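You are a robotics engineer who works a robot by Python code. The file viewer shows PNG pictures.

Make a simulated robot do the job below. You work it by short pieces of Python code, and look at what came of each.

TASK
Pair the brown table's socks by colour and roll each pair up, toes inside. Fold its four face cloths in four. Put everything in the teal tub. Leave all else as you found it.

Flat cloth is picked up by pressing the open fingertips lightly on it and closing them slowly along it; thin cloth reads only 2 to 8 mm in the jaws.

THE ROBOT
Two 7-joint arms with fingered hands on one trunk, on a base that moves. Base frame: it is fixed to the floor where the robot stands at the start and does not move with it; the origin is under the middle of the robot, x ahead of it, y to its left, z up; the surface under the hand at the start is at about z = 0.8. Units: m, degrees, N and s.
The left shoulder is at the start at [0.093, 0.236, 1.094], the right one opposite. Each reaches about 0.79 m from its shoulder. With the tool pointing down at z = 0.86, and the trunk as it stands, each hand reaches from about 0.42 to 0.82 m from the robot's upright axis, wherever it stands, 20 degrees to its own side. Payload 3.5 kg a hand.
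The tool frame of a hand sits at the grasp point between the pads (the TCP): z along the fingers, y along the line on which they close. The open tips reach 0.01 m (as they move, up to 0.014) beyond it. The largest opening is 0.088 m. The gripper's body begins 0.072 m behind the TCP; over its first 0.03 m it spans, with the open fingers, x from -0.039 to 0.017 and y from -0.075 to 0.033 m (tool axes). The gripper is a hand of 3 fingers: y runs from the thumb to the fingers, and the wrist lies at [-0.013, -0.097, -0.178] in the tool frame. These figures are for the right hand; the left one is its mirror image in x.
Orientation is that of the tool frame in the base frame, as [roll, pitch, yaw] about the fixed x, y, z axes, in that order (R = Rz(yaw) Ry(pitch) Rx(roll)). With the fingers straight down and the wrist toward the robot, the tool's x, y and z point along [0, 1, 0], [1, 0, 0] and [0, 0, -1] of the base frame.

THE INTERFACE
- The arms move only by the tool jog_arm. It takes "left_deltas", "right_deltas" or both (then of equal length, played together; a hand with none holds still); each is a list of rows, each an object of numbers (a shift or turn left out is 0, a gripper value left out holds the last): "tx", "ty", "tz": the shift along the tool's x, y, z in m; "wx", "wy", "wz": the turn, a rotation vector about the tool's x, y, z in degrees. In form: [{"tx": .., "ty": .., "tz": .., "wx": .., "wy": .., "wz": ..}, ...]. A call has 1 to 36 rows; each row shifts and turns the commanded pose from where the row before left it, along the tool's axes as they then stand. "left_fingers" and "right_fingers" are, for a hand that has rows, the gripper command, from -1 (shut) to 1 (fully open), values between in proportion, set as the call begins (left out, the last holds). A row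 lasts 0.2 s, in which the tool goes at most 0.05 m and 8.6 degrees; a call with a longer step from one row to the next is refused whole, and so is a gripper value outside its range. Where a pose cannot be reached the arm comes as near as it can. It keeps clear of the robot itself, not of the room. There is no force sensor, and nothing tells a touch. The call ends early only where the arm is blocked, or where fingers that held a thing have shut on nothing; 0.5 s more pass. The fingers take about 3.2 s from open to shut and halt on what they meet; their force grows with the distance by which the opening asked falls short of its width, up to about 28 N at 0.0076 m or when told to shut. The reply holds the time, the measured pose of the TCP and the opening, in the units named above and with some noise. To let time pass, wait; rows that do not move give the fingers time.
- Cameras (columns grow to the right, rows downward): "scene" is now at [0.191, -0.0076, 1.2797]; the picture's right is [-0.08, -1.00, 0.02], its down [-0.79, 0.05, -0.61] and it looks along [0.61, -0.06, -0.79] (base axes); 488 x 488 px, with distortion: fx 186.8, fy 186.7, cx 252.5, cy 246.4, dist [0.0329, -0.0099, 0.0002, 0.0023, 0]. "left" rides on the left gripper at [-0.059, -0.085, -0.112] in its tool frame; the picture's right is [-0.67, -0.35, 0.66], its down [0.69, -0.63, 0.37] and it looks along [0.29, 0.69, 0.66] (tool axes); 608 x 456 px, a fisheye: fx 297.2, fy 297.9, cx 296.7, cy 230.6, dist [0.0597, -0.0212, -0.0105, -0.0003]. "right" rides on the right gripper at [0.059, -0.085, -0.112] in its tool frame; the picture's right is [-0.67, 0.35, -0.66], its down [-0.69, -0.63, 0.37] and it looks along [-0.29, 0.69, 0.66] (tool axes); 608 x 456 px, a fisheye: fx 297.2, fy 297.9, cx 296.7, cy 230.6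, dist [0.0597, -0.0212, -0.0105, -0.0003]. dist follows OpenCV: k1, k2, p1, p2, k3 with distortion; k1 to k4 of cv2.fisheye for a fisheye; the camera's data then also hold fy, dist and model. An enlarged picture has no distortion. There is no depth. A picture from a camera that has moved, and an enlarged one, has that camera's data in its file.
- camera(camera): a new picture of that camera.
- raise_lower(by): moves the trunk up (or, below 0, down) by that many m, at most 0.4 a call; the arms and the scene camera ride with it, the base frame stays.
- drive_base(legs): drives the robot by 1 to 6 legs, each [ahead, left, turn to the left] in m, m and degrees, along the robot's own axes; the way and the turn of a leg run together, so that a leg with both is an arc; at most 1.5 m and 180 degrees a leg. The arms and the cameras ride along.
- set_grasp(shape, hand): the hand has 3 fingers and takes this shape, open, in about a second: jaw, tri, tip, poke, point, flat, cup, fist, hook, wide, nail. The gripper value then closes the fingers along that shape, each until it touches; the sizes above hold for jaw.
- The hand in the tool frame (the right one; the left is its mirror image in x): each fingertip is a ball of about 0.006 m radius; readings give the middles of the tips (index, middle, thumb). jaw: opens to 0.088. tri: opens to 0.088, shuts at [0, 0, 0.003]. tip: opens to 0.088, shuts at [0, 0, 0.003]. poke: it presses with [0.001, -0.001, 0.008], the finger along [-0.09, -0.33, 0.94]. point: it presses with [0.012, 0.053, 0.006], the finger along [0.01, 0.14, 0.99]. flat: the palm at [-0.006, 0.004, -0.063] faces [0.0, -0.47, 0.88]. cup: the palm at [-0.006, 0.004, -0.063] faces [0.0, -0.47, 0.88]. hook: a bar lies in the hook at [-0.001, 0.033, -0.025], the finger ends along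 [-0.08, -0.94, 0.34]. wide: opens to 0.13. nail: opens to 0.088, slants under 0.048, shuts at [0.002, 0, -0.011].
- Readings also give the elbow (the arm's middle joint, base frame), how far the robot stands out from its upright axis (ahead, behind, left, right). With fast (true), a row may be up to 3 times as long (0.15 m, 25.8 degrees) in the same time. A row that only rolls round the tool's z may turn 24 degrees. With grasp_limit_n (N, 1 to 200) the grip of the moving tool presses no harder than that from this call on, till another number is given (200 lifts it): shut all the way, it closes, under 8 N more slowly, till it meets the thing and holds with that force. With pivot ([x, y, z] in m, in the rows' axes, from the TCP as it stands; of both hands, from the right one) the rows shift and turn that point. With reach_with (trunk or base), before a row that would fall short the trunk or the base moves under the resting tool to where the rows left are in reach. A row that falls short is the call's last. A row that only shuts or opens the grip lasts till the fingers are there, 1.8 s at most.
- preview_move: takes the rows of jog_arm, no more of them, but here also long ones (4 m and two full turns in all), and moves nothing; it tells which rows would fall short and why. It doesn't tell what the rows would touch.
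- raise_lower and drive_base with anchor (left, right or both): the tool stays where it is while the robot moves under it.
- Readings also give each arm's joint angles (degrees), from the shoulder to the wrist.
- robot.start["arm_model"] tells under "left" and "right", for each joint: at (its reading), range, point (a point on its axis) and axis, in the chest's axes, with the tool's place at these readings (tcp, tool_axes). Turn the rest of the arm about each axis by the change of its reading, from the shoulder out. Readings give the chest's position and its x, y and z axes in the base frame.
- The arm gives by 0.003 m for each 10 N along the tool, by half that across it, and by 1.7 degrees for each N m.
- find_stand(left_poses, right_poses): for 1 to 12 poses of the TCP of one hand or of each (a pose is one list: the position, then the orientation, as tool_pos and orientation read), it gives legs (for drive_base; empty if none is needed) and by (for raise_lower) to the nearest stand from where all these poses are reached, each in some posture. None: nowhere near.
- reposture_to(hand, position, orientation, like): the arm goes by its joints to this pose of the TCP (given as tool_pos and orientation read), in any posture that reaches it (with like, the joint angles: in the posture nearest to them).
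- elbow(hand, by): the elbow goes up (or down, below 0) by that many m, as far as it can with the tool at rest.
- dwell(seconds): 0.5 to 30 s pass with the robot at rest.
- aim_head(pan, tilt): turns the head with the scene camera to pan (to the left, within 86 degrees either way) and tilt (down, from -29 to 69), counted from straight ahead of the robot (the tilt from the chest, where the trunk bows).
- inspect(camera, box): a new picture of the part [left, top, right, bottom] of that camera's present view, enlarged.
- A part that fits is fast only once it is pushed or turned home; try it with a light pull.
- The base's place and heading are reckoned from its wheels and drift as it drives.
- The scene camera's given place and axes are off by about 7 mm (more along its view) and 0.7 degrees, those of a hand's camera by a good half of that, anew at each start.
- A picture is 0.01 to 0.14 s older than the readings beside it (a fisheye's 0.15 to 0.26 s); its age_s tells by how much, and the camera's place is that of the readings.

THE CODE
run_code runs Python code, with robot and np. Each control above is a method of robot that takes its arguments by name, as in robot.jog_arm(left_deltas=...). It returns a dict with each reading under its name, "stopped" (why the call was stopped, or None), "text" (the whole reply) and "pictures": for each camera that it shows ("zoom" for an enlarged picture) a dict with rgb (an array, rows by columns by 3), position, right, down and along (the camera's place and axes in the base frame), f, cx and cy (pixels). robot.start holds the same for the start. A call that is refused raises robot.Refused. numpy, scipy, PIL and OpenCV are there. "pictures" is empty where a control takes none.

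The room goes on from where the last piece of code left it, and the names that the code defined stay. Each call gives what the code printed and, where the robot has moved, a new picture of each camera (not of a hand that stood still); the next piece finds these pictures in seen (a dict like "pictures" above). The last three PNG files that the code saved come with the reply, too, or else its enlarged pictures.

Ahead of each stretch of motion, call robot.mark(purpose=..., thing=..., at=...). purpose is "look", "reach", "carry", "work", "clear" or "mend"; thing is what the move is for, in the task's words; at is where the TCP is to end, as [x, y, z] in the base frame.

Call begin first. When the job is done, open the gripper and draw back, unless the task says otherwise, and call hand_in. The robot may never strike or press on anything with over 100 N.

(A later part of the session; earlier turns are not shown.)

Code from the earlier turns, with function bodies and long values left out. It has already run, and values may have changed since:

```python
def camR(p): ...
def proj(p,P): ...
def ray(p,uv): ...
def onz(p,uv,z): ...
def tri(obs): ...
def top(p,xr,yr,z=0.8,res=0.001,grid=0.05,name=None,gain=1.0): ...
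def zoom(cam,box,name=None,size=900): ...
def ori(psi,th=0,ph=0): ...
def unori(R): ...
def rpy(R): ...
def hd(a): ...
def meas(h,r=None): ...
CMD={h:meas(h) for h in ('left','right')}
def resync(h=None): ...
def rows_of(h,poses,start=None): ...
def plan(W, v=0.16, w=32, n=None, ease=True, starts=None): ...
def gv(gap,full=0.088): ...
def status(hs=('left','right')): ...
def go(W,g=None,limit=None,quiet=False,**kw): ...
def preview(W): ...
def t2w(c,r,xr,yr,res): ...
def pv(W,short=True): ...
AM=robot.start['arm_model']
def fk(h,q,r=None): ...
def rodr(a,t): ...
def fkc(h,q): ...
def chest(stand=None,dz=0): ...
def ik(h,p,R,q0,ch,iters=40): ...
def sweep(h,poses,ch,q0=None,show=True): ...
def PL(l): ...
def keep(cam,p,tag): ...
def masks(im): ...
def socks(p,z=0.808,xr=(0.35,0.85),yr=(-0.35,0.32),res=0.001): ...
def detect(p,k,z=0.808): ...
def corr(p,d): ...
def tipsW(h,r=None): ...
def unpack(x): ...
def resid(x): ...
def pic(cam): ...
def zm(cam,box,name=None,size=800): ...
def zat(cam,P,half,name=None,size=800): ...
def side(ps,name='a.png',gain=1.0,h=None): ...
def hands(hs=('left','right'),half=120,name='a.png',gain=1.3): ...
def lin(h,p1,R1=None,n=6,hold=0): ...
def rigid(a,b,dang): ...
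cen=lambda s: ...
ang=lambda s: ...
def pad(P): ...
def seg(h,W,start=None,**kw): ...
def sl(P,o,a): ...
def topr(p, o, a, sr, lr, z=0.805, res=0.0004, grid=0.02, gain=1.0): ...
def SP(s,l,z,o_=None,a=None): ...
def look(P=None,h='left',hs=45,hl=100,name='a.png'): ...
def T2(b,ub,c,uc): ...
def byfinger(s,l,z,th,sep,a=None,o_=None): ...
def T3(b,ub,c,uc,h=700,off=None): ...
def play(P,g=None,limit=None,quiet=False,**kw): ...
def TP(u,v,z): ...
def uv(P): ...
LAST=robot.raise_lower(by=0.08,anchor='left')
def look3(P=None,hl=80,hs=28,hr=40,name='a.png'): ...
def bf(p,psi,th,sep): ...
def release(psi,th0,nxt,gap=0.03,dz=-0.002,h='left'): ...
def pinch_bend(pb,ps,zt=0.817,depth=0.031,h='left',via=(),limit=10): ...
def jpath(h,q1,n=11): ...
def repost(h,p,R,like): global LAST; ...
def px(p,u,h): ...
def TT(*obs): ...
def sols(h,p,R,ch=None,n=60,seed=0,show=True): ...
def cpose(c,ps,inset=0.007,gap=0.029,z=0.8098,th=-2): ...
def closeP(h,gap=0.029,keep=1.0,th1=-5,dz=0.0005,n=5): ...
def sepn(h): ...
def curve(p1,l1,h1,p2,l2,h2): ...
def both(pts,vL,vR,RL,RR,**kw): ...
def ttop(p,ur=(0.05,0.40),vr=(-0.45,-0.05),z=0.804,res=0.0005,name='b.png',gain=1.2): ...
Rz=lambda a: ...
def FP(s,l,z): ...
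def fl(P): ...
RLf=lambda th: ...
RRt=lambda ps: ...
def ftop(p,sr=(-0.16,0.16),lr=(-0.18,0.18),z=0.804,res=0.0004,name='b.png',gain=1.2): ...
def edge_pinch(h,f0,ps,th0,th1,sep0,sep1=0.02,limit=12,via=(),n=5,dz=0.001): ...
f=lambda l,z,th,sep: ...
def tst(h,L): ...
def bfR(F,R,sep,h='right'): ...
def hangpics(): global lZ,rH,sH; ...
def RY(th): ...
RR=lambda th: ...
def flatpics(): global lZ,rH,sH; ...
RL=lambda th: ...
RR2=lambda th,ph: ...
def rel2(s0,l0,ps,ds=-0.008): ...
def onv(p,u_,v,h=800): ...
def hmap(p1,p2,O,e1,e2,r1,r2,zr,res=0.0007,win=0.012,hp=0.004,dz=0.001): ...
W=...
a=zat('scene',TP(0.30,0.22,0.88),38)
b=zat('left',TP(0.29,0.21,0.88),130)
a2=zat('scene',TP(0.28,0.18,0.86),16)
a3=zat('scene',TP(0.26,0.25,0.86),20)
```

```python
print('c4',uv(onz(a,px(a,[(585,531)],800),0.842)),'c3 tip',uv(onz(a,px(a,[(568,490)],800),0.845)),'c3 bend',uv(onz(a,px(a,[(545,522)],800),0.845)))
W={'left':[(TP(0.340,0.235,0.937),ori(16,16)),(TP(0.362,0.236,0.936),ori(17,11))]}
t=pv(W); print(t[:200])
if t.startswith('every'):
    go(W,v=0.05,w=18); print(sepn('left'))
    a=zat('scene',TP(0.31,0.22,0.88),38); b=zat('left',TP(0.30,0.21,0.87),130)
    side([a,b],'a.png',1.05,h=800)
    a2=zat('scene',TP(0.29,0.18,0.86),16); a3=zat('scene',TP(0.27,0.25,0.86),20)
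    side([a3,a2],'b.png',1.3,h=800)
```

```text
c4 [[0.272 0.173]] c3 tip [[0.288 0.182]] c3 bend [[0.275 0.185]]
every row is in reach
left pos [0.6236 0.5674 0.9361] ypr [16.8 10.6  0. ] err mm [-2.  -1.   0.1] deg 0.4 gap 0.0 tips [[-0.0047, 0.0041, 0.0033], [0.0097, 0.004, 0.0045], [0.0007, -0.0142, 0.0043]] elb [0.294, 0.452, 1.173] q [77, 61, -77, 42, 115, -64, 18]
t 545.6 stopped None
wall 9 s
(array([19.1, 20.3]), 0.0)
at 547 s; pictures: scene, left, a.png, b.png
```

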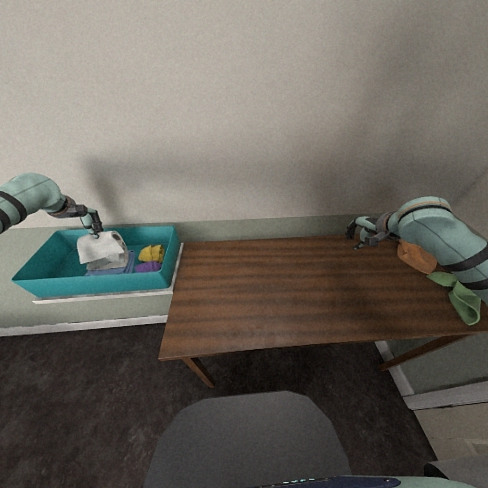

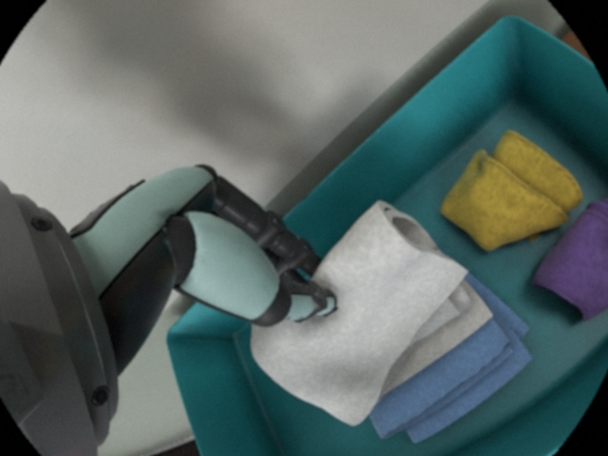

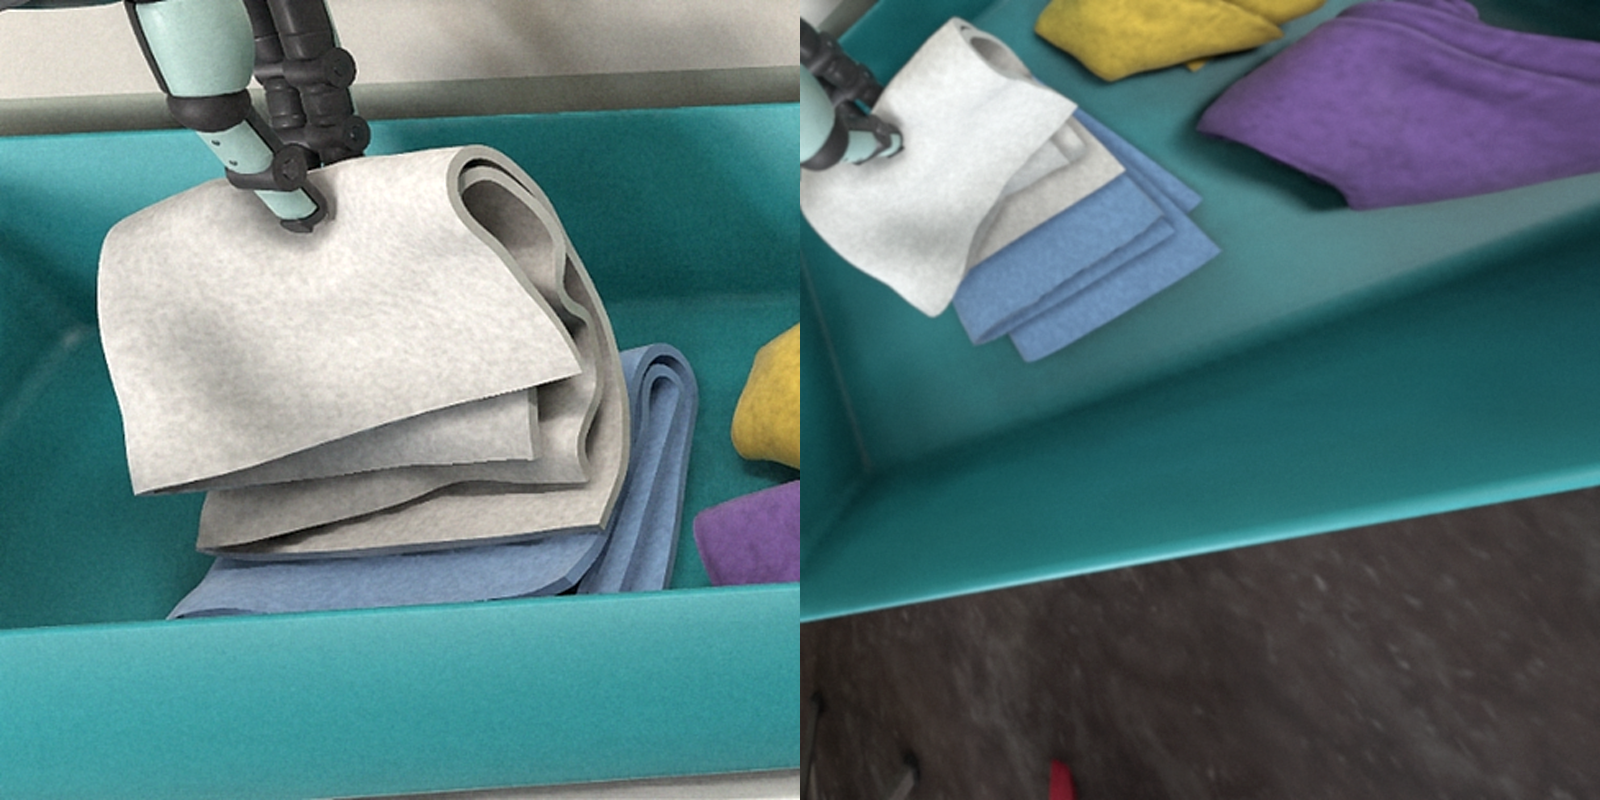

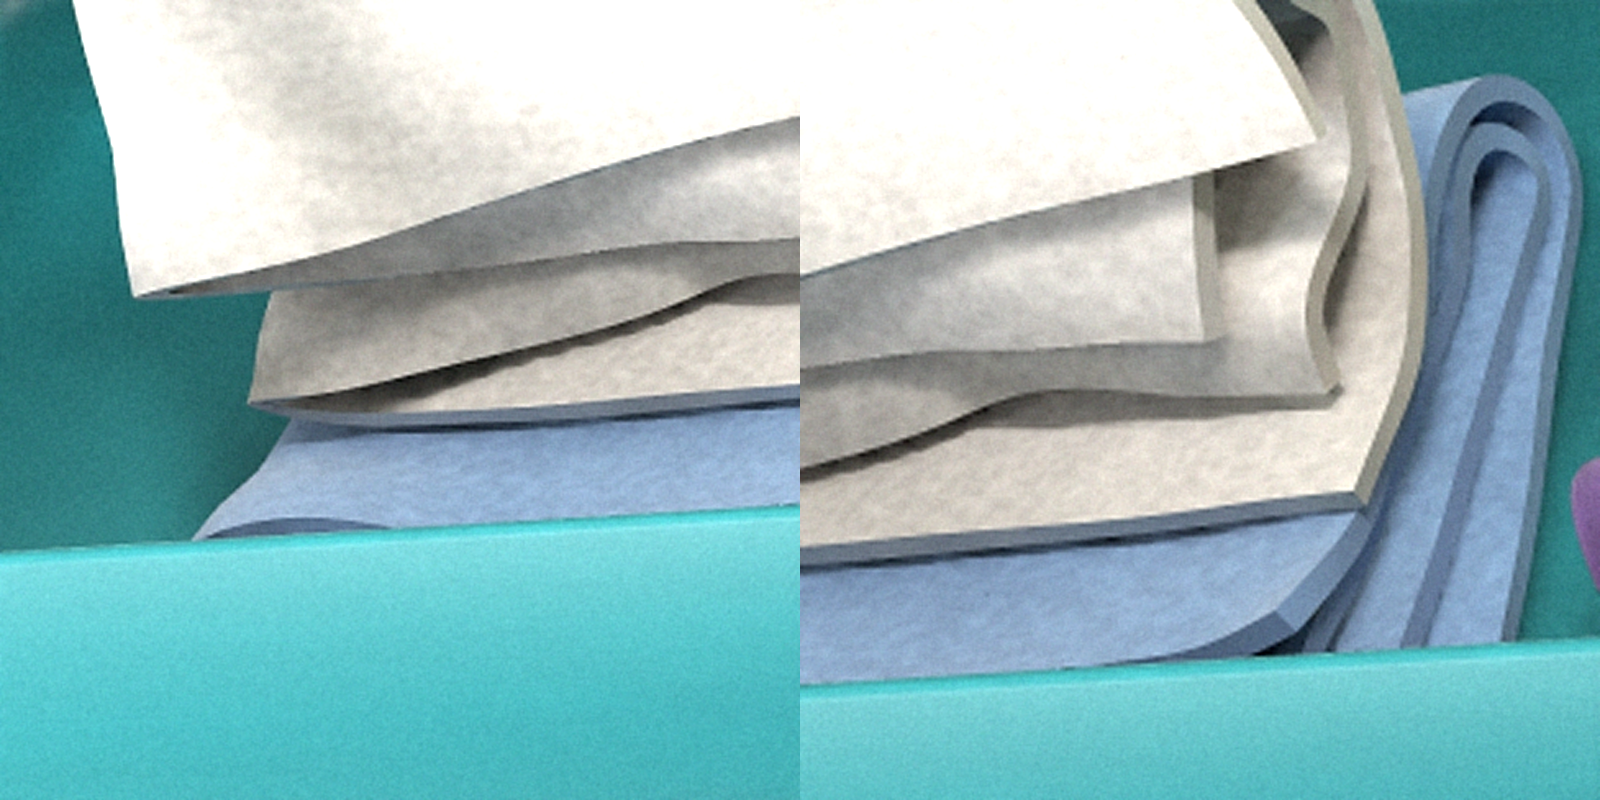

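```python
def M2(L,p1=None,p2=None):
    for nm,u1,u2 in L:
        X,e=TT((p1 or a,u1,800),(p2 or b,u2,800)); print(nm,uv(X),X[2].round(3),round(e,4))
M2([('c4',(602,525),(324,172)),('c3',(585,481),(281,159)),('c1',(580,372),(277,105)),('tl',(135,494),(134,316)),('spR',(465,146),(157,17))])
print('c2',[onv(a,(532,458),v) for v in (0.165,0.175,0.185)])
print('bl',[onv(a,(197,549),v) for v in (0.275,0.285,0.295)])
```

```text
c4 [[0.295 0.174]] 0.832 0.0007
c3 [[0.31  0.184]] 0.836 0.0022
c1 [[0.325 0.171]] 0.876 0.0005
tl [[0.281 0.285]] 0.878 0.0015
spR [[0.358 0.182]] 0.95 0.0018
c2 [([0.281, 0.165], np.float64(0.885)), ([0.291, 0.175], np.float64(0.873)), ([0.302, 0.185], np.float64(0.861))]
bl [([0.272, 0.275], np.float64(0.861)), ([0.28, 0.285], np.float64(0.85)), ([0.288, 0.295], np.float64(0.84))]
at 547 s; pictures: none, as the robot has not moved
```

```python
W={'left':[(TP(0.348,0.237,0.926),ori(15,14)),(TP(0.348,0.237,0.905),ori(15,14)),(TP(0.359,0.237,0.880),ori(16,12))]}
t=pv(W); print(t[:200])
if t.startswith('every'):
    go(W,v=0.045,w=18); print(sepn('left'))
    a=zat('scene',TP(0.33,0.22,0.87),35); b=zat('left',TP(0.33,0.21,0.86),150)
    side([a,b],'a.png',1.05,h=800)
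    a2=zat('scene',TP(0.34,0.18,0.86),16)
    side([a2],'b.png',1.1,h=800)
```

```text
every row is in reach
left pos [0.6213 0.5684 0.8802] ypr [16.1 11.8 -0.1] err mm [-1.2 -0.3  0.2] deg 0.2 gap 0.0 tips [[-0.0047, 0.0041, 0.0033], [0.0097, 0.004, 0.0045], [0.0007, -0.0142, 0.0043]] elb [0.308, 0.435, 1.138] q [72, 54, -74, 32, 116, -60, 10]
t 549.0 stopped None
wall 12 s
(array([19.1, 20.3]), 0.0)
at 549 s; pictures: scene, left, a.png, b.png
```

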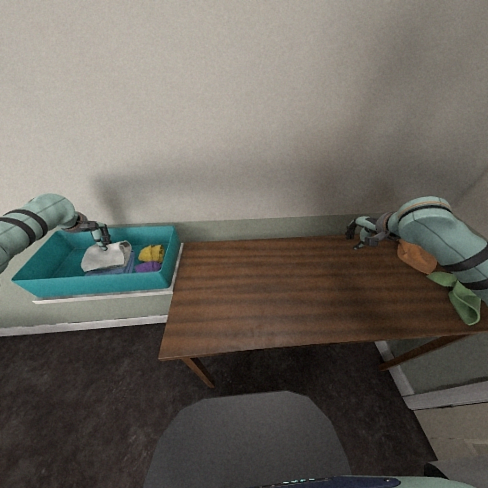

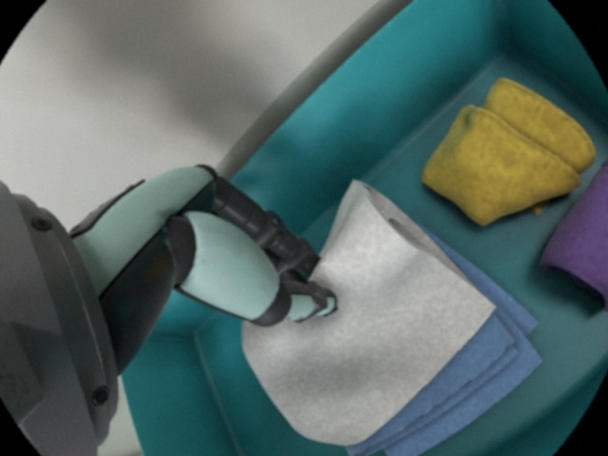

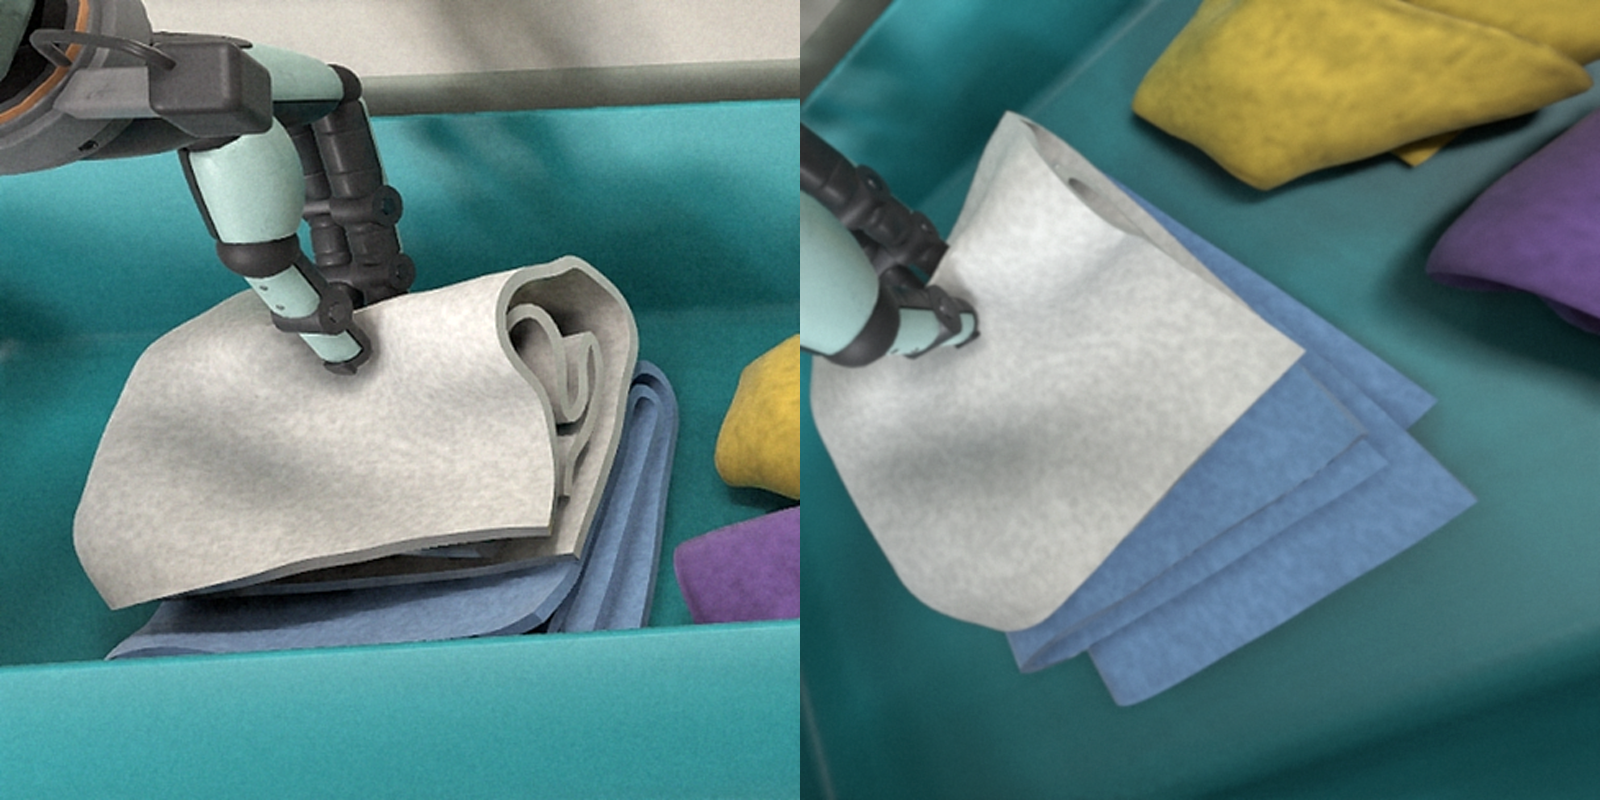

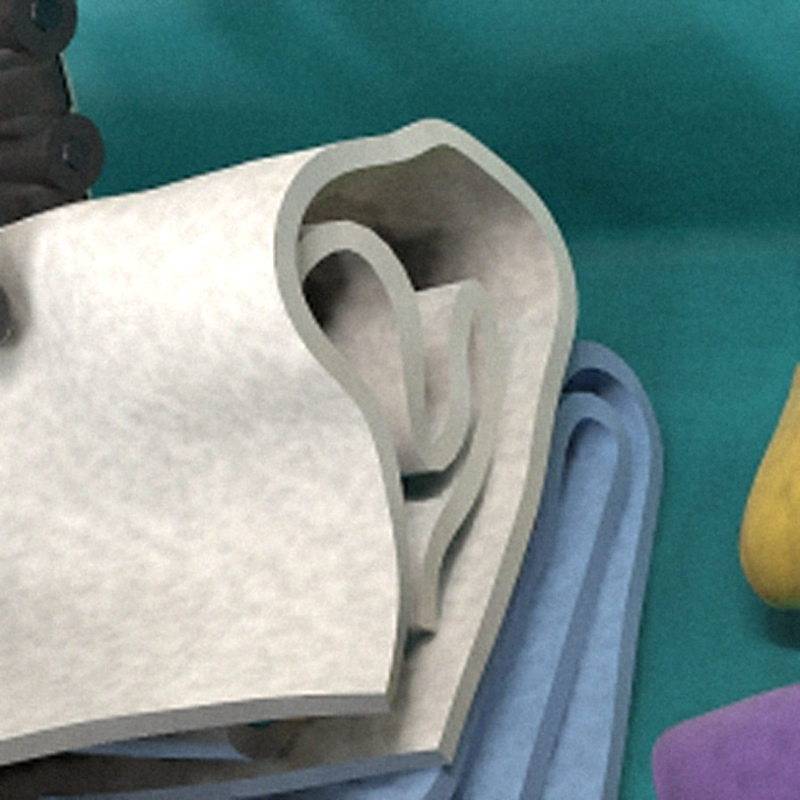

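```python
print(uv(np.array([0.0955,-0.0297,0])), LAST['left_joint angles'],LAST['right_joint angles'])
WL=[(TP(0.345,0.236,0.93),ori(16,12)),(TP(0.31,0.225,1.02),ori(16,12)),(TP(0.27,0.14,1.085),ori(15,12)),(TP(0.25,-0.02,1.12),ori(12,10)),(TP(0.245,-0.18,1.14),ori(8,8))]
print(pv({'left':WL})[:300]); sweep('left',WL,chest())
for ps in (20,8,-5):
  for ph in (70,85):
    Rr=ori(ps,0,ph); G=TP(0.235,-0.232,1.022)
    WR=[(G-0.10*Rr[:,2],Rr),(G,Rr)]
    print(ps,ph,pv({'right':WR})[:160]); sweep('right',WR,chest(),q0=[20,40,-25,125,20,-55,110])
print(AM['right']['range'])
```

```text
[[-0.289 -0.228]] [72.5, 54.1, -74.0, 31.9, 115.6, -60.5, 9.8] [26.8, 64.3, -9.3, 116.2, 75.3, -88.9, 60.4]
every row is in reach
l [0.609 0.565 0.93 ] [16. 12. -0.] err 0.000 [70, 60, -59, 44, 105, -71, 20] elb [0.28 0.46 1.15] wr [0.55 0.56 1.12]
l [0.577 0.546 1.02 ] [16. 12. -0.] err 0.000 [70, 72, -52, 65, 107, -85, 36] elb [0.24 0.49 1.19] wr [0.52 0.54 1.21]
l [0.558 0.454 1.085] [15. 12.  0.] err 0.000 [77, 78, -54, 87, 112, -95, 58] elb [0.22 0.49 1.22] wr [0.5  0.45 1.28]
l [0.574 0.294 1.12 ] [12. 10.  0.] err 0.000 [94, 68, -65, 99, 113, -100, 83] elb [0.28 0.45 1.26] wr [0.51 0.29 1.31]
l [0.605 0.137 1.14 ] [ 8.  8. -0.] err 0.000 [108, 47, -74, 92, 113, -100, 96] elb [0.35 0.36 1.29] wr [0.53 0.14 1.33]
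20 70 every row is in reach
r [ 0.639 -0.004  1.056] [20.  0. 70.] err 0.000 [48, 58, -38, 103, 108, -32, 55] elb [ 0.43 -0.42  1.07] wr [ 0.61 -0.2   1.11]
r [0.607 0.084 1.022] [20.  0. 70.] err 0.000 [53, 48, -50, 104, 74, -25, 82] elb [ 0.46 -0.37  1.05] wr [ 0.57 -0.11  1.07]
20 85 every row is in reach
r [ 0.641 -0.01   1.031] [20.  0. 85.] err 0.000 [72, 67, -88, 98, 46, 29, 106] elb [ 0.46 -0.42  1.16] wr [ 0.61 -0.21  1.03]
r [0.607 0.084 1.022] [20.  0. 85.] err 0.000 [61, 52, -69, 100, 67, 8, 87] elb [ 0.47 -0.38  1.09] wr [ 0.58 -0.12  1.02]
8 70 every row is in reach
r [ 0.62  -0.009  1.056] [ 8.  0. 70.] err 0.000 [37, 55, -29, 117, 67, -38, 96] elb [ 0.4  -0.43  1.04] wr [ 0.55 -0.19  1.11]
r [0.607 0.084 1.022] [ 8.  0. 70.] err 0.000 [38, 32, -30, 111, 52, -49, 99] elb [ 0.41 -0.33  0.97] wr [ 0.54 -0.1   1.07]
8 85 every row is in reach
r [ 0.621 -0.015  1.031] [ 8.  0. 85.] err 0.000 [34, 57, -39, 112, 59, -8, 93] elb [ 0.39 -0.44  1.03] wr [ 0.55 -0.2   1.03]
r [0.607 0.084 1.022] [ 8.  0. 85.] err 0.000 [32, 30, -30, 108, 51, -28, 92] elb [ 0.38 -0.33  0.95] wr [ 0.54 -0.11  1.02]
-5 70 every row is in reach
r [ 0.599 -0.01   1.056] [-5.  0. 70.] err 0.000 [25, 31, -13, 129, 50, -68, 108] elb [ 0.35 -0.36  0.93] wr [ 0.49 -0.17  1.11]
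r [0.607 0.084 1.022] [-5.  0. 70.] err 0.000 [29, 13, -21, 117, 35, -66, 103] elb [ 0.35 -0.26  0.91] wr [ 0.5  -0.08  1.07]
-5 85 every row is in reach
r [ 0.598 -0.015  1.031] [-5.  0. 85.] err 0.000 [16, 32, -17, 124, 41, -37, 102] elb [ 0.31 -0.38  0.92] wr [ 0.49 -0.18  1.03]
r [0.607 0.084 1.022] [-5.  0. 85.] err 0.000 [23, 12, -21, 113, 30, -42, 99] elb [ 0.32 -0.27  0.9 ] wr [ 0.5  -0.09  1.02]
[[-66.0, 170.0], [-23.0, 147.0], [-147.0, 147.0], [2.0, 144.0], [-164.0, 164.0], [-164.0, 164.0], [-172.0, 172.0]]
at 549 s; pictures: scene
```

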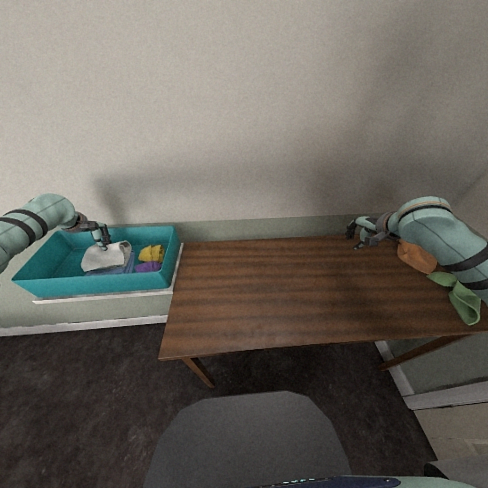

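```python
robot.mark(purpose='mend',thing='white face cloth',at=TP(0.245,-0.18,1.14).tolist())
WL=[(TP(0.348,0.236,0.93),ori(16,12)),(TP(0.31,0.225,1.02),ori(16,12)),(TP(0.27,0.14,1.08),ori(14,10)),(TP(0.25,-0.02,1.12),ori(10,8)),(TP(0.245,-0.18,1.14),ori(5,6))]
PL=plan({'left':WL},v=[0.08,0.11,0.14,0.16,0.13])['left']
Rr=ori(5,0,72); G=TP(0.235,-0.232,1.022)
PR=plan({'right':[(TP(0.21,-0.48,1.04),ori(10,-2,38)),(G-0.14*Rr[:,2],Rr)]},n=len(PL)-4)['right']
P=pad({'left':PL,'right':[CMD['right']]*4+PR}); print(len(PL),pv(P)[:200])
play(P,g={'right':gv(0.03)}); print(sepn('left'))
Pm=TP(0.23,-0.2,1.07)
a=zat('scene',Pm,50); b=zat('right',Pm,110); c=zat('left',Pm,130)
side([a,b],'a.png',1.05,h=800); side([c],'b.png',1.0,h=600)
side([zat('scene',TP(0.32,0.22,0.85),40),zat('scene',np.array([0.78,-0.63,0.82]),55)],'c.png',1.15,h=700)
```

```text
25 every row is in reach
left pos [0.6032 0.1358 1.1393] ypr [ 5.3  5.8 -0. ] err mm [-2.  -0.9 -0.7] deg 0.4 gap 0.0 tips [[-0.0054, 0.0049, 0.0037], [0.0097, 0.004, 0.0045], [-0.001, -0.0134, 0.0042]] elb [0.339, 0.364, 1.32] q [114, 50, -82, 96, 112, -89, 92]
right pos [ 0.619  -0.05    1.0655] ypr [ 4.7 -0.4 72. ] err mm [ 0.2 -1.2  0.2] deg 0.5 gap 0.0305 tips [[0.0053, 0.0213, 0.0022], [-0.0087, 0.0211, 0.0037], [0.0005, -0.0217, 0.0016]] elb [0.352, -0.383, 0.948] q [24, 35, -3, 121, 77, -62, 85]
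t 555.1 stopped None
wall 26 s
(array([18.8, 20.4]), 0.0)
at 556 s; pictures: scene, right, left, a.png, b.png, c.png
```

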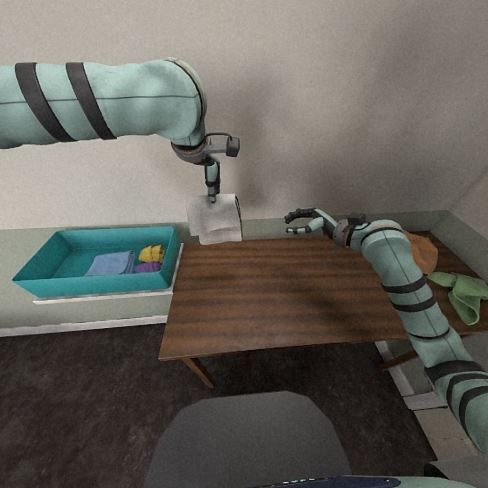

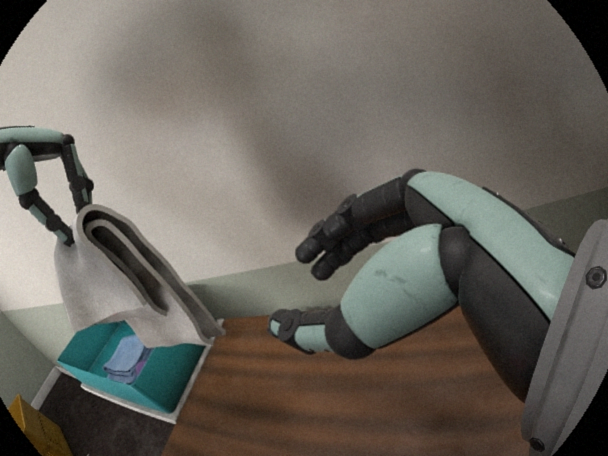

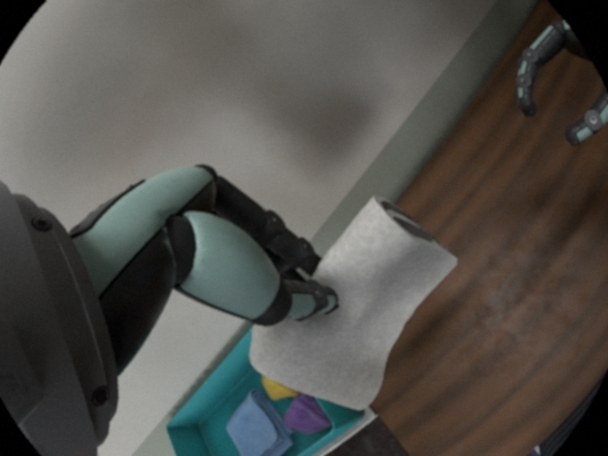

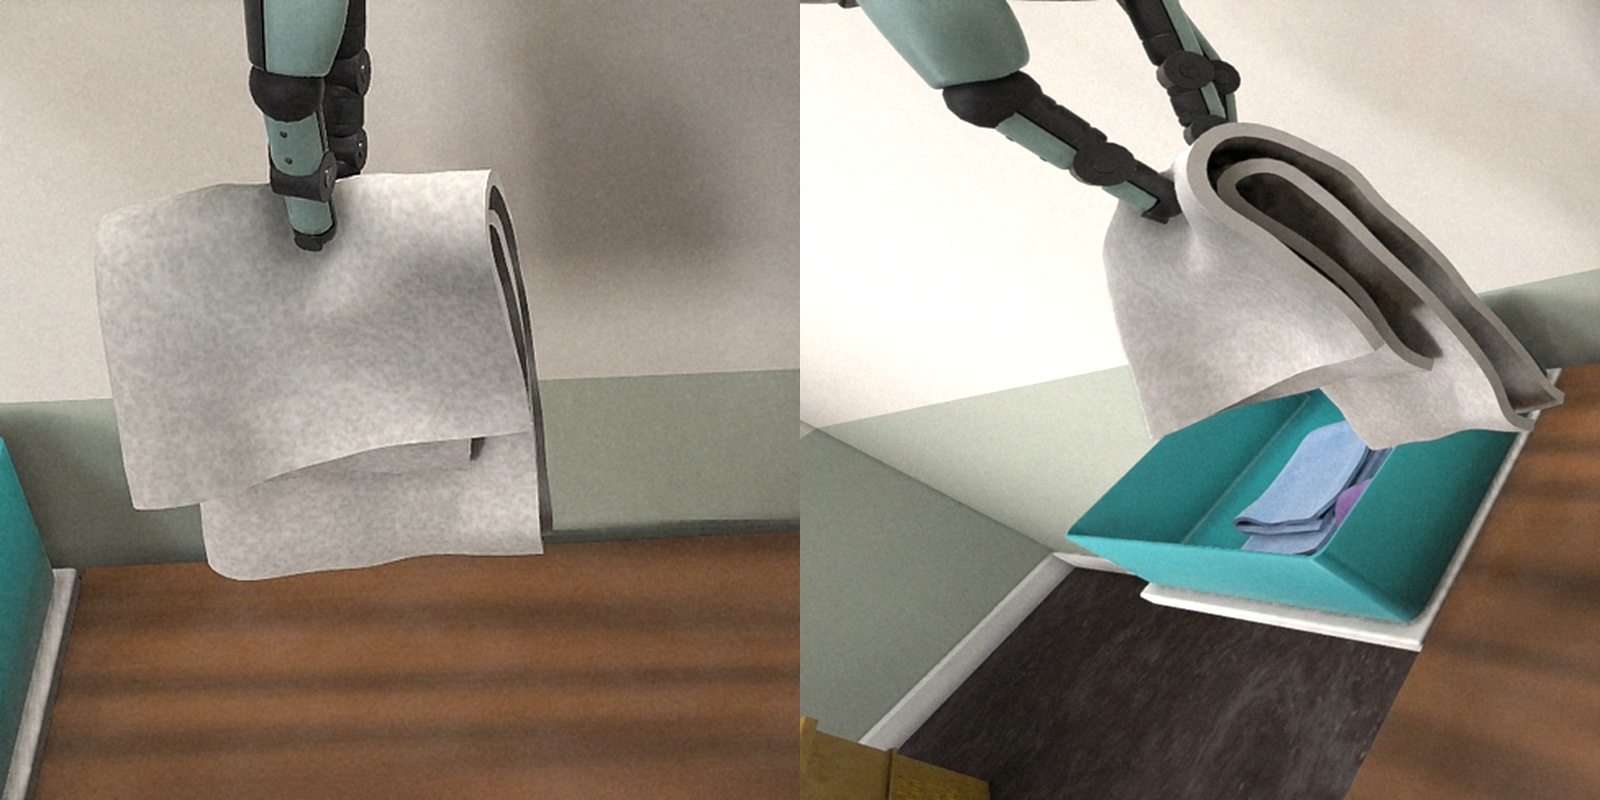

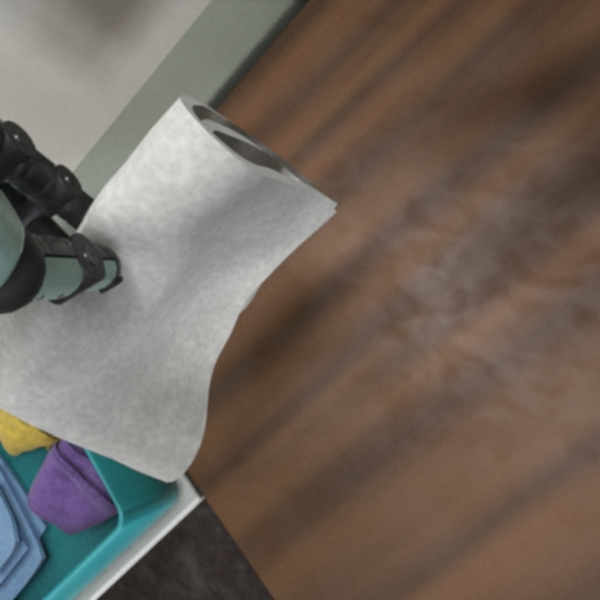

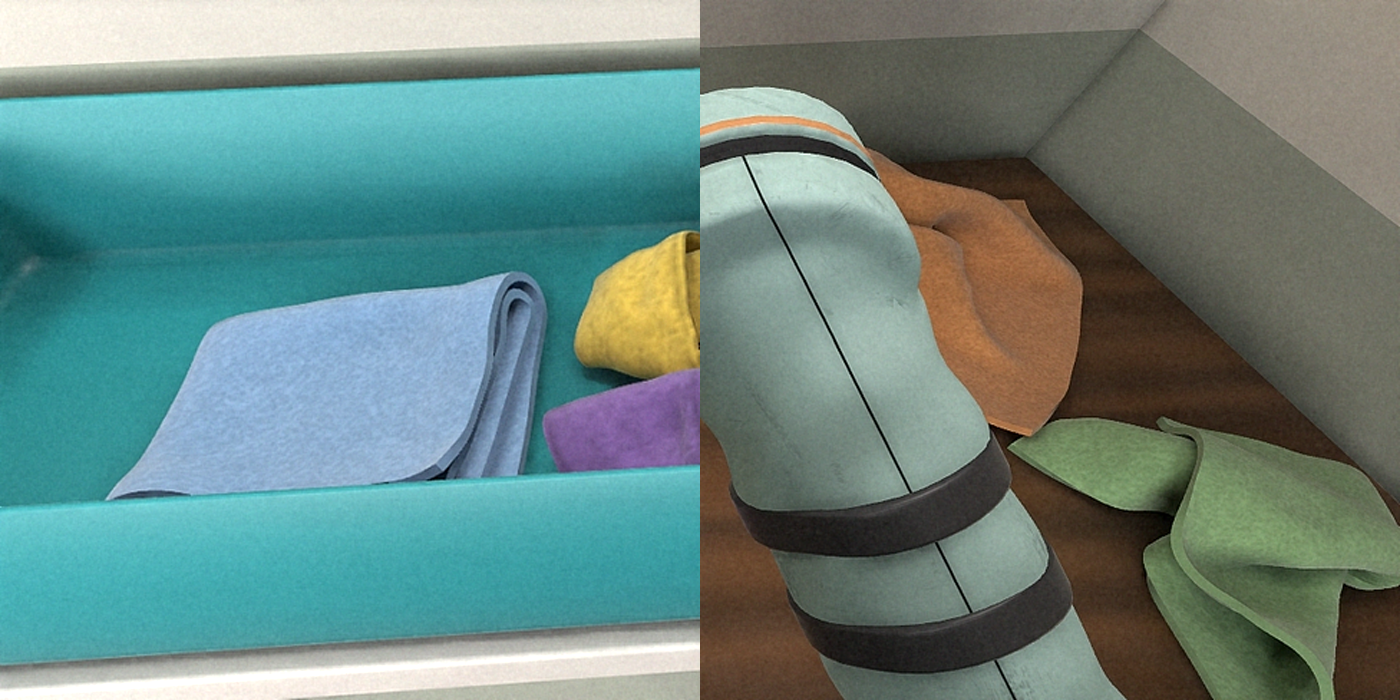

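```python
def M2(L,p1=None,p2=None):
    for nm,u1,u2 in L:
        X,e=TT((p1 or a,u1,800),(p2 or b,u2,800)); print(nm,uv(X),X[2].round(3),round(e,4))
M2([('c1',(530,431),(586,346)),('c2',(473,459),(636,364)),('c3',(541,553),(730,428)),('c4',(551,530),(762,402)),('tl',(140,508),(354,438)),('bl',(225,577),(580,450)),('spR',(490,170),(440,125))])
print(uv(meas('left')[0]),meas('left')[0][2])
for ps in (10,-5,-20):
    L=[(TP(0.17,-0.14,0.96),ori(ps,18)),(TP(0.24,-0.14,0.915),ori(ps,14)),(TP(0.31,-0.14,0.885),ori(ps,8)),(TP(0.20,-0.14,0.89),ori(ps,20)),(TP(0.24,-0.14,0.83),ori(ps,15)),(TP(0.27,-0.14,0.815),ori(ps,28))]
    print(ps,pv({'left':L})[:200]); sweep('left',L,chest())
```

```text
c1 [[ 0.214 -0.239]] 1.068 0.0003
c2 [[ 0.232 -0.22 ]] 1.04 0.0012
c3 [[ 0.228 -0.242]] 0.999 0.0
c4 [[ 0.244 -0.246]] 0.994 0.0006
tl [[ 0.188 -0.121]] 1.066 0.001
bl [[ 0.231 -0.129]] 0.988 0.0029
spR [[ 0.236 -0.232]] 1.148 0.0
[[ 0.243 -0.18 ]] 1.1393
10 every row is in reach
l [0.523 0.159 0.96 ] [10. 18. -0.] err 0.000 [94, 52, -86, 111, 98, -85, 105] elb [0.34 0.4  1.23] wr [0.48 0.16 1.16]
l [0.591 0.175 0.915] [10. 14. -0.] err 0.000 [84, 45, -81, 95, 88, -83, 94] elb [0.35 0.39 1.17] wr [0.54 0.18 1.11]
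l [0.66  0.19  0.885] [10.  8.  0.] err 0.000 [78, 37, -75, 78, 77, -76, 83] elb [0.36 0.36 1.13] wr [0.59 0.19 1.07]
l [0.552 0.166 0.89 ] [10. 20.  0.] err 0.000 [77, 45, -76, 99, 90, -89, 97] elb [0.34 0.39 1.14] wr [0.52 0.17 1.09]
l [0.591 0.175 0.83 ] [10. 15.  0.] err 0.000 [69, 38, -74, 87, 76, -82, 89] elb [0.34 0.38 1.09] wr [0.54 0.18 1.03]
l [0.621 0.181 0.815] [10. 28.  0.] err 0.000 [72, 27, -69, 60, 92, -86, 70] elb [0.37 0.32 1.08] wr [0.62 0.19 1.02]
-5 every row is in reach
l [0.523 0.159 0.96 ] [-5. 18. -0.] err 0.000 [90, 53, -83, 111, 98, -82, 86] elb [0.33 0.41 1.21] wr [0.49 0.17 1.16]
l [0.591 0.175 0.915] [-5. 14.  0.] err 0.000 [81, 46, -77, 95, 88, -78, 74] elb [0.35 0.4  1.16] wr [0.54 0.19 1.11]
l [0.66  0.19  0.885] [-5.  8. -0.] err 0.000 [76, 39, -72, 77, 79, -69, 61] elb [0.36 0.37 1.12] wr [0.59 0.21 1.07]
l [0.552 0.166 0.89 ] [-5. 20.  0.] err 0.000 [76, 45, -74, 98, 90, -85, 78] elb [0.34 0.4  1.13] wr [0.52 0.18 1.09]
l [0.591 0.175 0.83 ] [-5. 15.  0.] err 0.000 [68, 39, -72, 87, 77, -76, 70] elb [0.34 0.38 1.09] wr [0.55 0.19 1.03]
l [0.621 0.181 0.815] [-5. 28. -0.] err 0.000 [72, 27, -68, 59, 93, -84, 53] elb [0.37 0.32 1.08] wr [0.62 0.19 1.02]
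-20 every row is in reach
l [0.523 0.159 0.96 ] [-20.  18.   0.] err 0.000 [88, 54, -80, 110, 99, -79, 67] elb [0.33 0.42 1.2 ] wr [0.49 0.18 1.16]
l [0.591 0.175 0.915] [-20.  14.   0.] err 0.000 [79, 47, -74, 93, 92, -74, 54] elb [0.34 0.4  1.15] wr [0.55 0.2  1.11]
l [0.66  0.19  0.885] [-20.   8.   0.] err 0.000 [73, 39, -68, 74, 86, -66, 38] elb [0.35 0.37 1.11] wr [0.6  0.23 1.07]
l [0.552 0.166 0.89 ] [-20.  20.   0.] err 0.000 [74, 45, -72, 97, 92, -82, 60] elb [0.34 0.4  1.13] wr [0.53 0.19 1.09]
l [0.591 0.175 0.83 ] [-20.  15.  -0.] err 0.000 [66, 39, -69, 85, 81, -72, 49] elb [0.33 0.38 1.08] wr [0.55 0.2  1.03]
l [0.621 0.181 0.815] [-20.  28.   0.] err 0.000 [71, 26, -67, 57, 94, -84, 36] elb [0.37 0.32 1.08] wr [0.62 0.19 1.02]
at 556 s; pictures: scene
```

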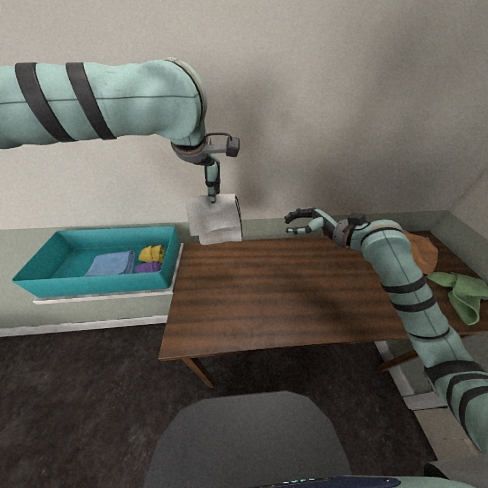

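```python
robot.mark(purpose='mend',thing='white face cloth',at=TP(0.25,-0.16,0.835).tolist())
W={'left':[(TP(0.185,-0.165,1.02),ori(6,12)),(TP(0.165,-0.16,0.965),ori(6,15)),(TP(0.178,-0.16,0.946),ori(6,15)),(TP(0.208,-0.16,0.933),ori(6,15)),(TP(0.243,-0.16,0.922),ori(6,15))]}
t=pv(W); print(t[:200])
def prof(Pm=None,hs=42,hr=75,gain=1.05):
    global a,b,c
    a=zat('scene',Pm,hs); b=zat('right',Pm,hr); side([a,b],'a.png',gain,h=800)
if t.startswith('every'):
    go(W,v=[0.14,0.1,0.06,0.06,0.06],w=20); print(sepn('left'))
    prof(TP(0.2,-0.19,0.86))
```

```text
every row is in reach
left pos [0.5976 0.1558 0.9206] ypr [ 5.9 14.7 -0.1] err mm [-1.2  0.  -1.4] deg 0.3 gap 0.0 tips [[-0.0046, 0.0035, 0.004], [0.0101, 0.0037, 0.0044], [-0.0014, -0.0139, 0.0042]] elb [0.366, 0.373, 1.203] q [92, 44, -90, 94, 92, -75, 91]
t 560.0 stopped None
wall 12 s
(array([17.7, 21. ]), 0.0)
at 560 s; pictures: scene, left, a.png
```

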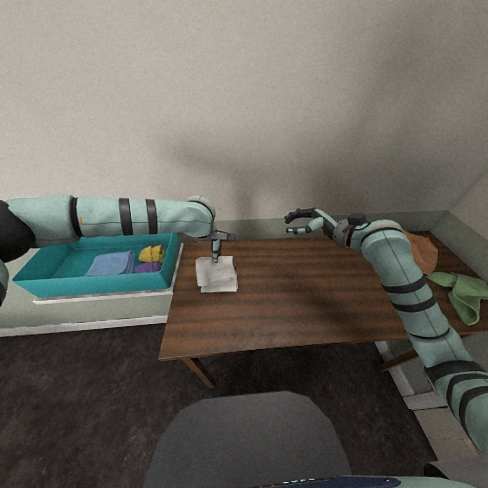

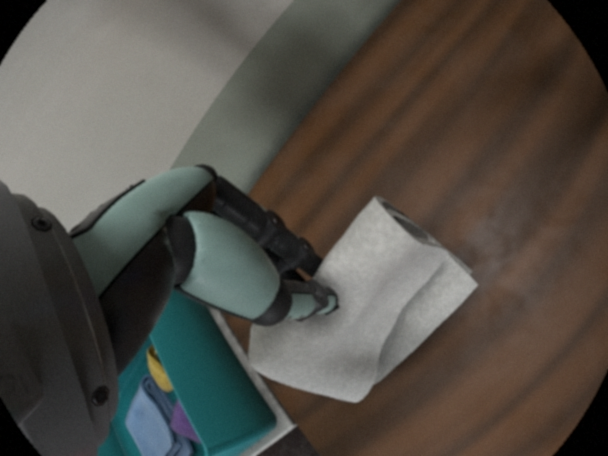

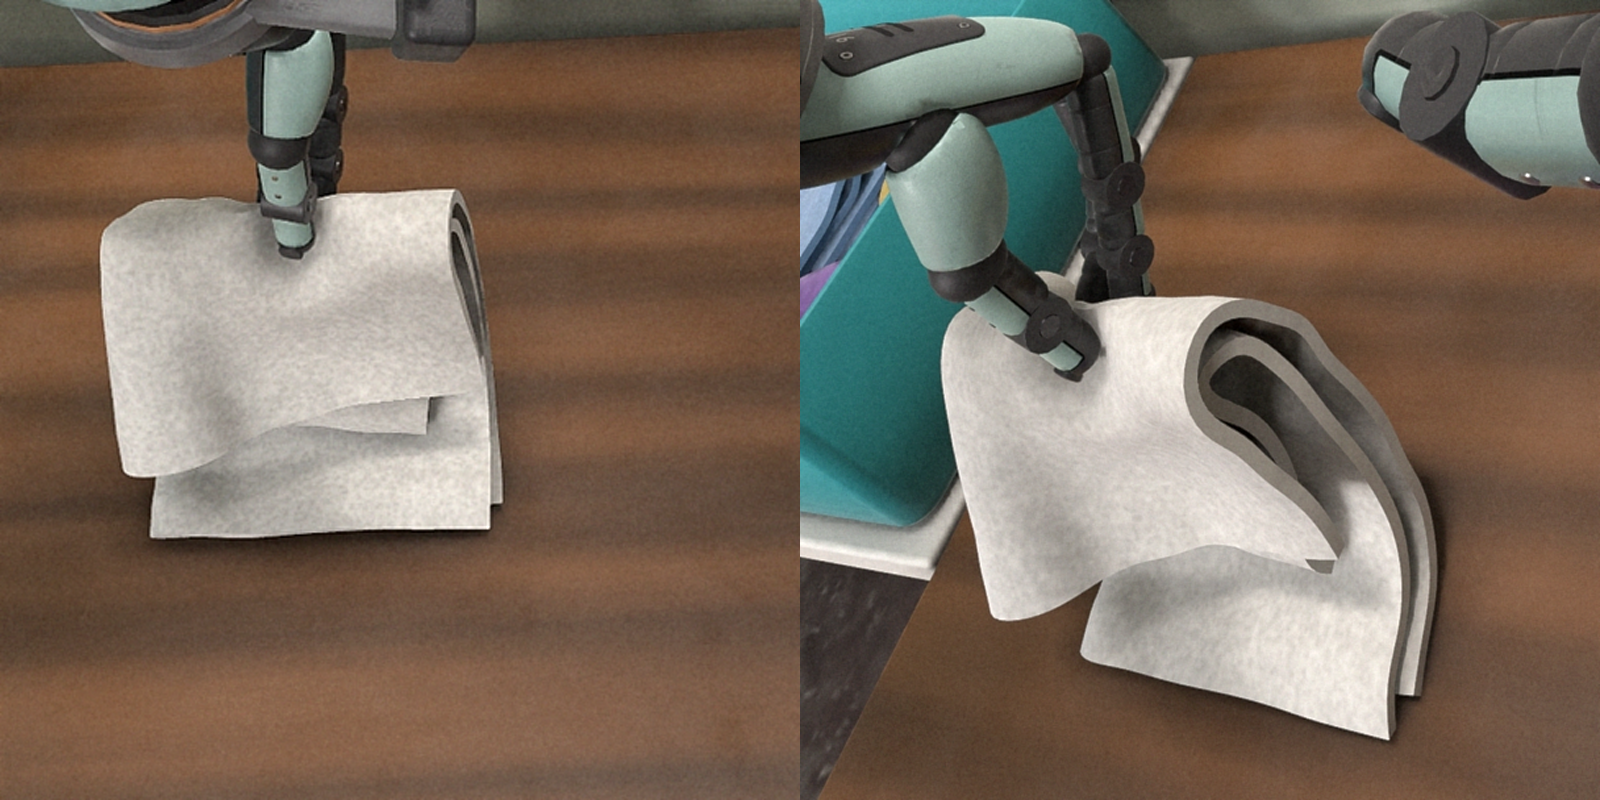

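```python
M2([('c1',(482,392),(537,558)),('c2',(427,433),(530,573)),('c3',(490,528),(590,739)),('c4',(502,503),(620,695)),('tl',(130,473),(200,619)),('bl',(152,538),(283,657)),('spR',(455,190),(440,302))])
print(uv(meas('left')[0]),meas('left')[0][2])
```

```text
c1 [[ 0.206 -0.217]] 0.851 0.0018
c2 [[ 0.211 -0.195]] 0.822 0.0015
c3 [[ 0.18  -0.217]] 0.803 0.0019
c4 [[ 0.192 -0.221]] 0.8 0.0021
tl [[ 0.182 -0.098]] 0.849 0.004
bl [[ 0.184 -0.097]] 0.806 0.0024
spR [[ 0.241 -0.212]] 0.921 0.0016
[[ 0.242 -0.16 ]] 0.9206
at 560 s; pictures: none, as the robot has not moved
```

```python
W={'left':[(TP(0.225,-0.16,0.928),ori(6,17)),(TP(0.198,-0.16,0.926),ori(6,19)),(TP(0.186,-0.16,0.914),ori(6,20)),(TP(0.190,-0.16,0.902),ori(6,20)),(TP(0.207,-0.16,0.892),ori(6,19))]}
t=pv(W); print(t[:200])
if t.startswith('every'):
    go(W,v=0.05,w=20); print(sepn('left'))
    prof(TP(0.2,-0.19,0.85))
```

```text
every row is in reach
left pos [0.5624 0.1482 0.8912] ypr [ 6.1 18.7  0.1] err mm [-1.3  0.5 -0.8] deg 0.3 gap 0.0 tips [[-0.0046, 0.0035, 0.004], [0.0101, 0.0037, 0.0044], [-0.0014, -0.0139, 0.0042]] elb [0.364, 0.375, 1.191] q [90, 43, -92, 98, 91, -75, 95]
t 563.3 stopped None
wall 10 s
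(array([17.7, 21. ]), 0.0)
at 564 s; pictures: scene, left, a.png
```

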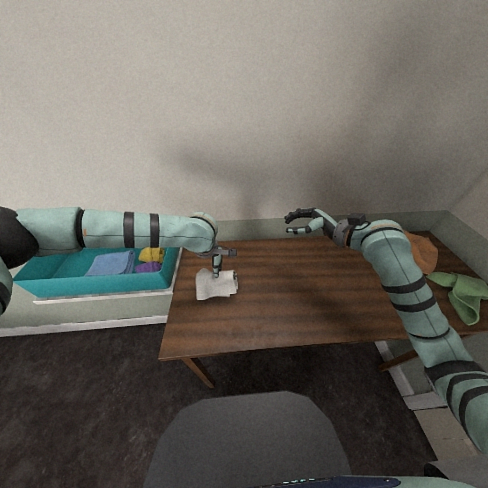

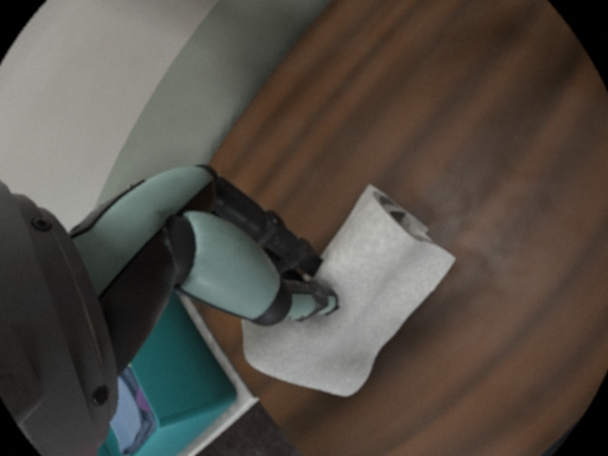

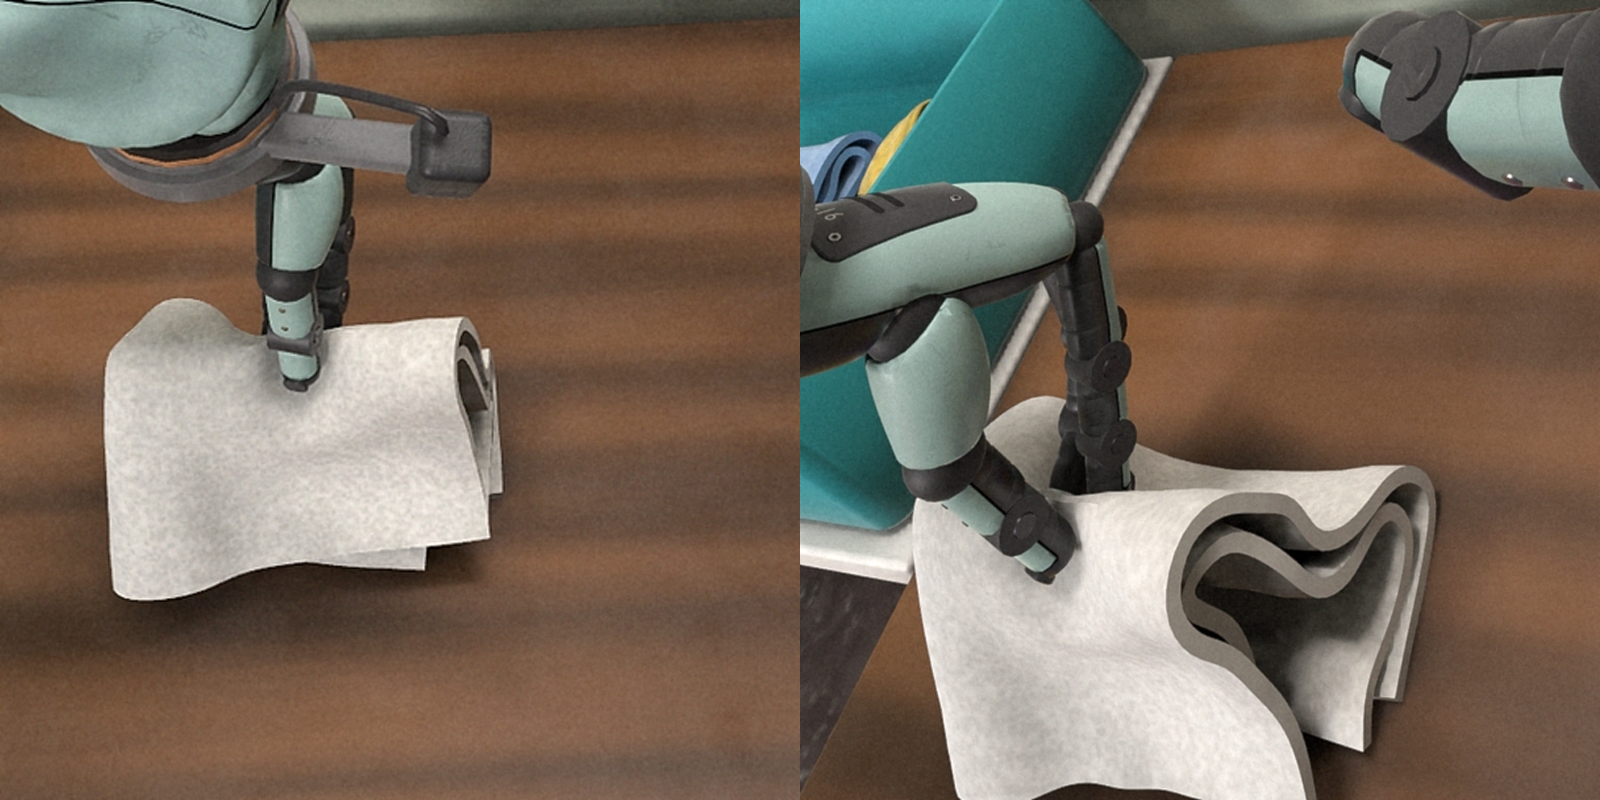

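```python
b=zat('right',TP(0.19,-0.2,0.84),75); c=zat('left',TP(0.19,-0.18,0.85),130); side([b,c],'a.png',1.0,h=800)
print(uv(meas('left')[0]))
```

```text
[[ 0.206 -0.159]]
at 564 s; pictures: a.png
```

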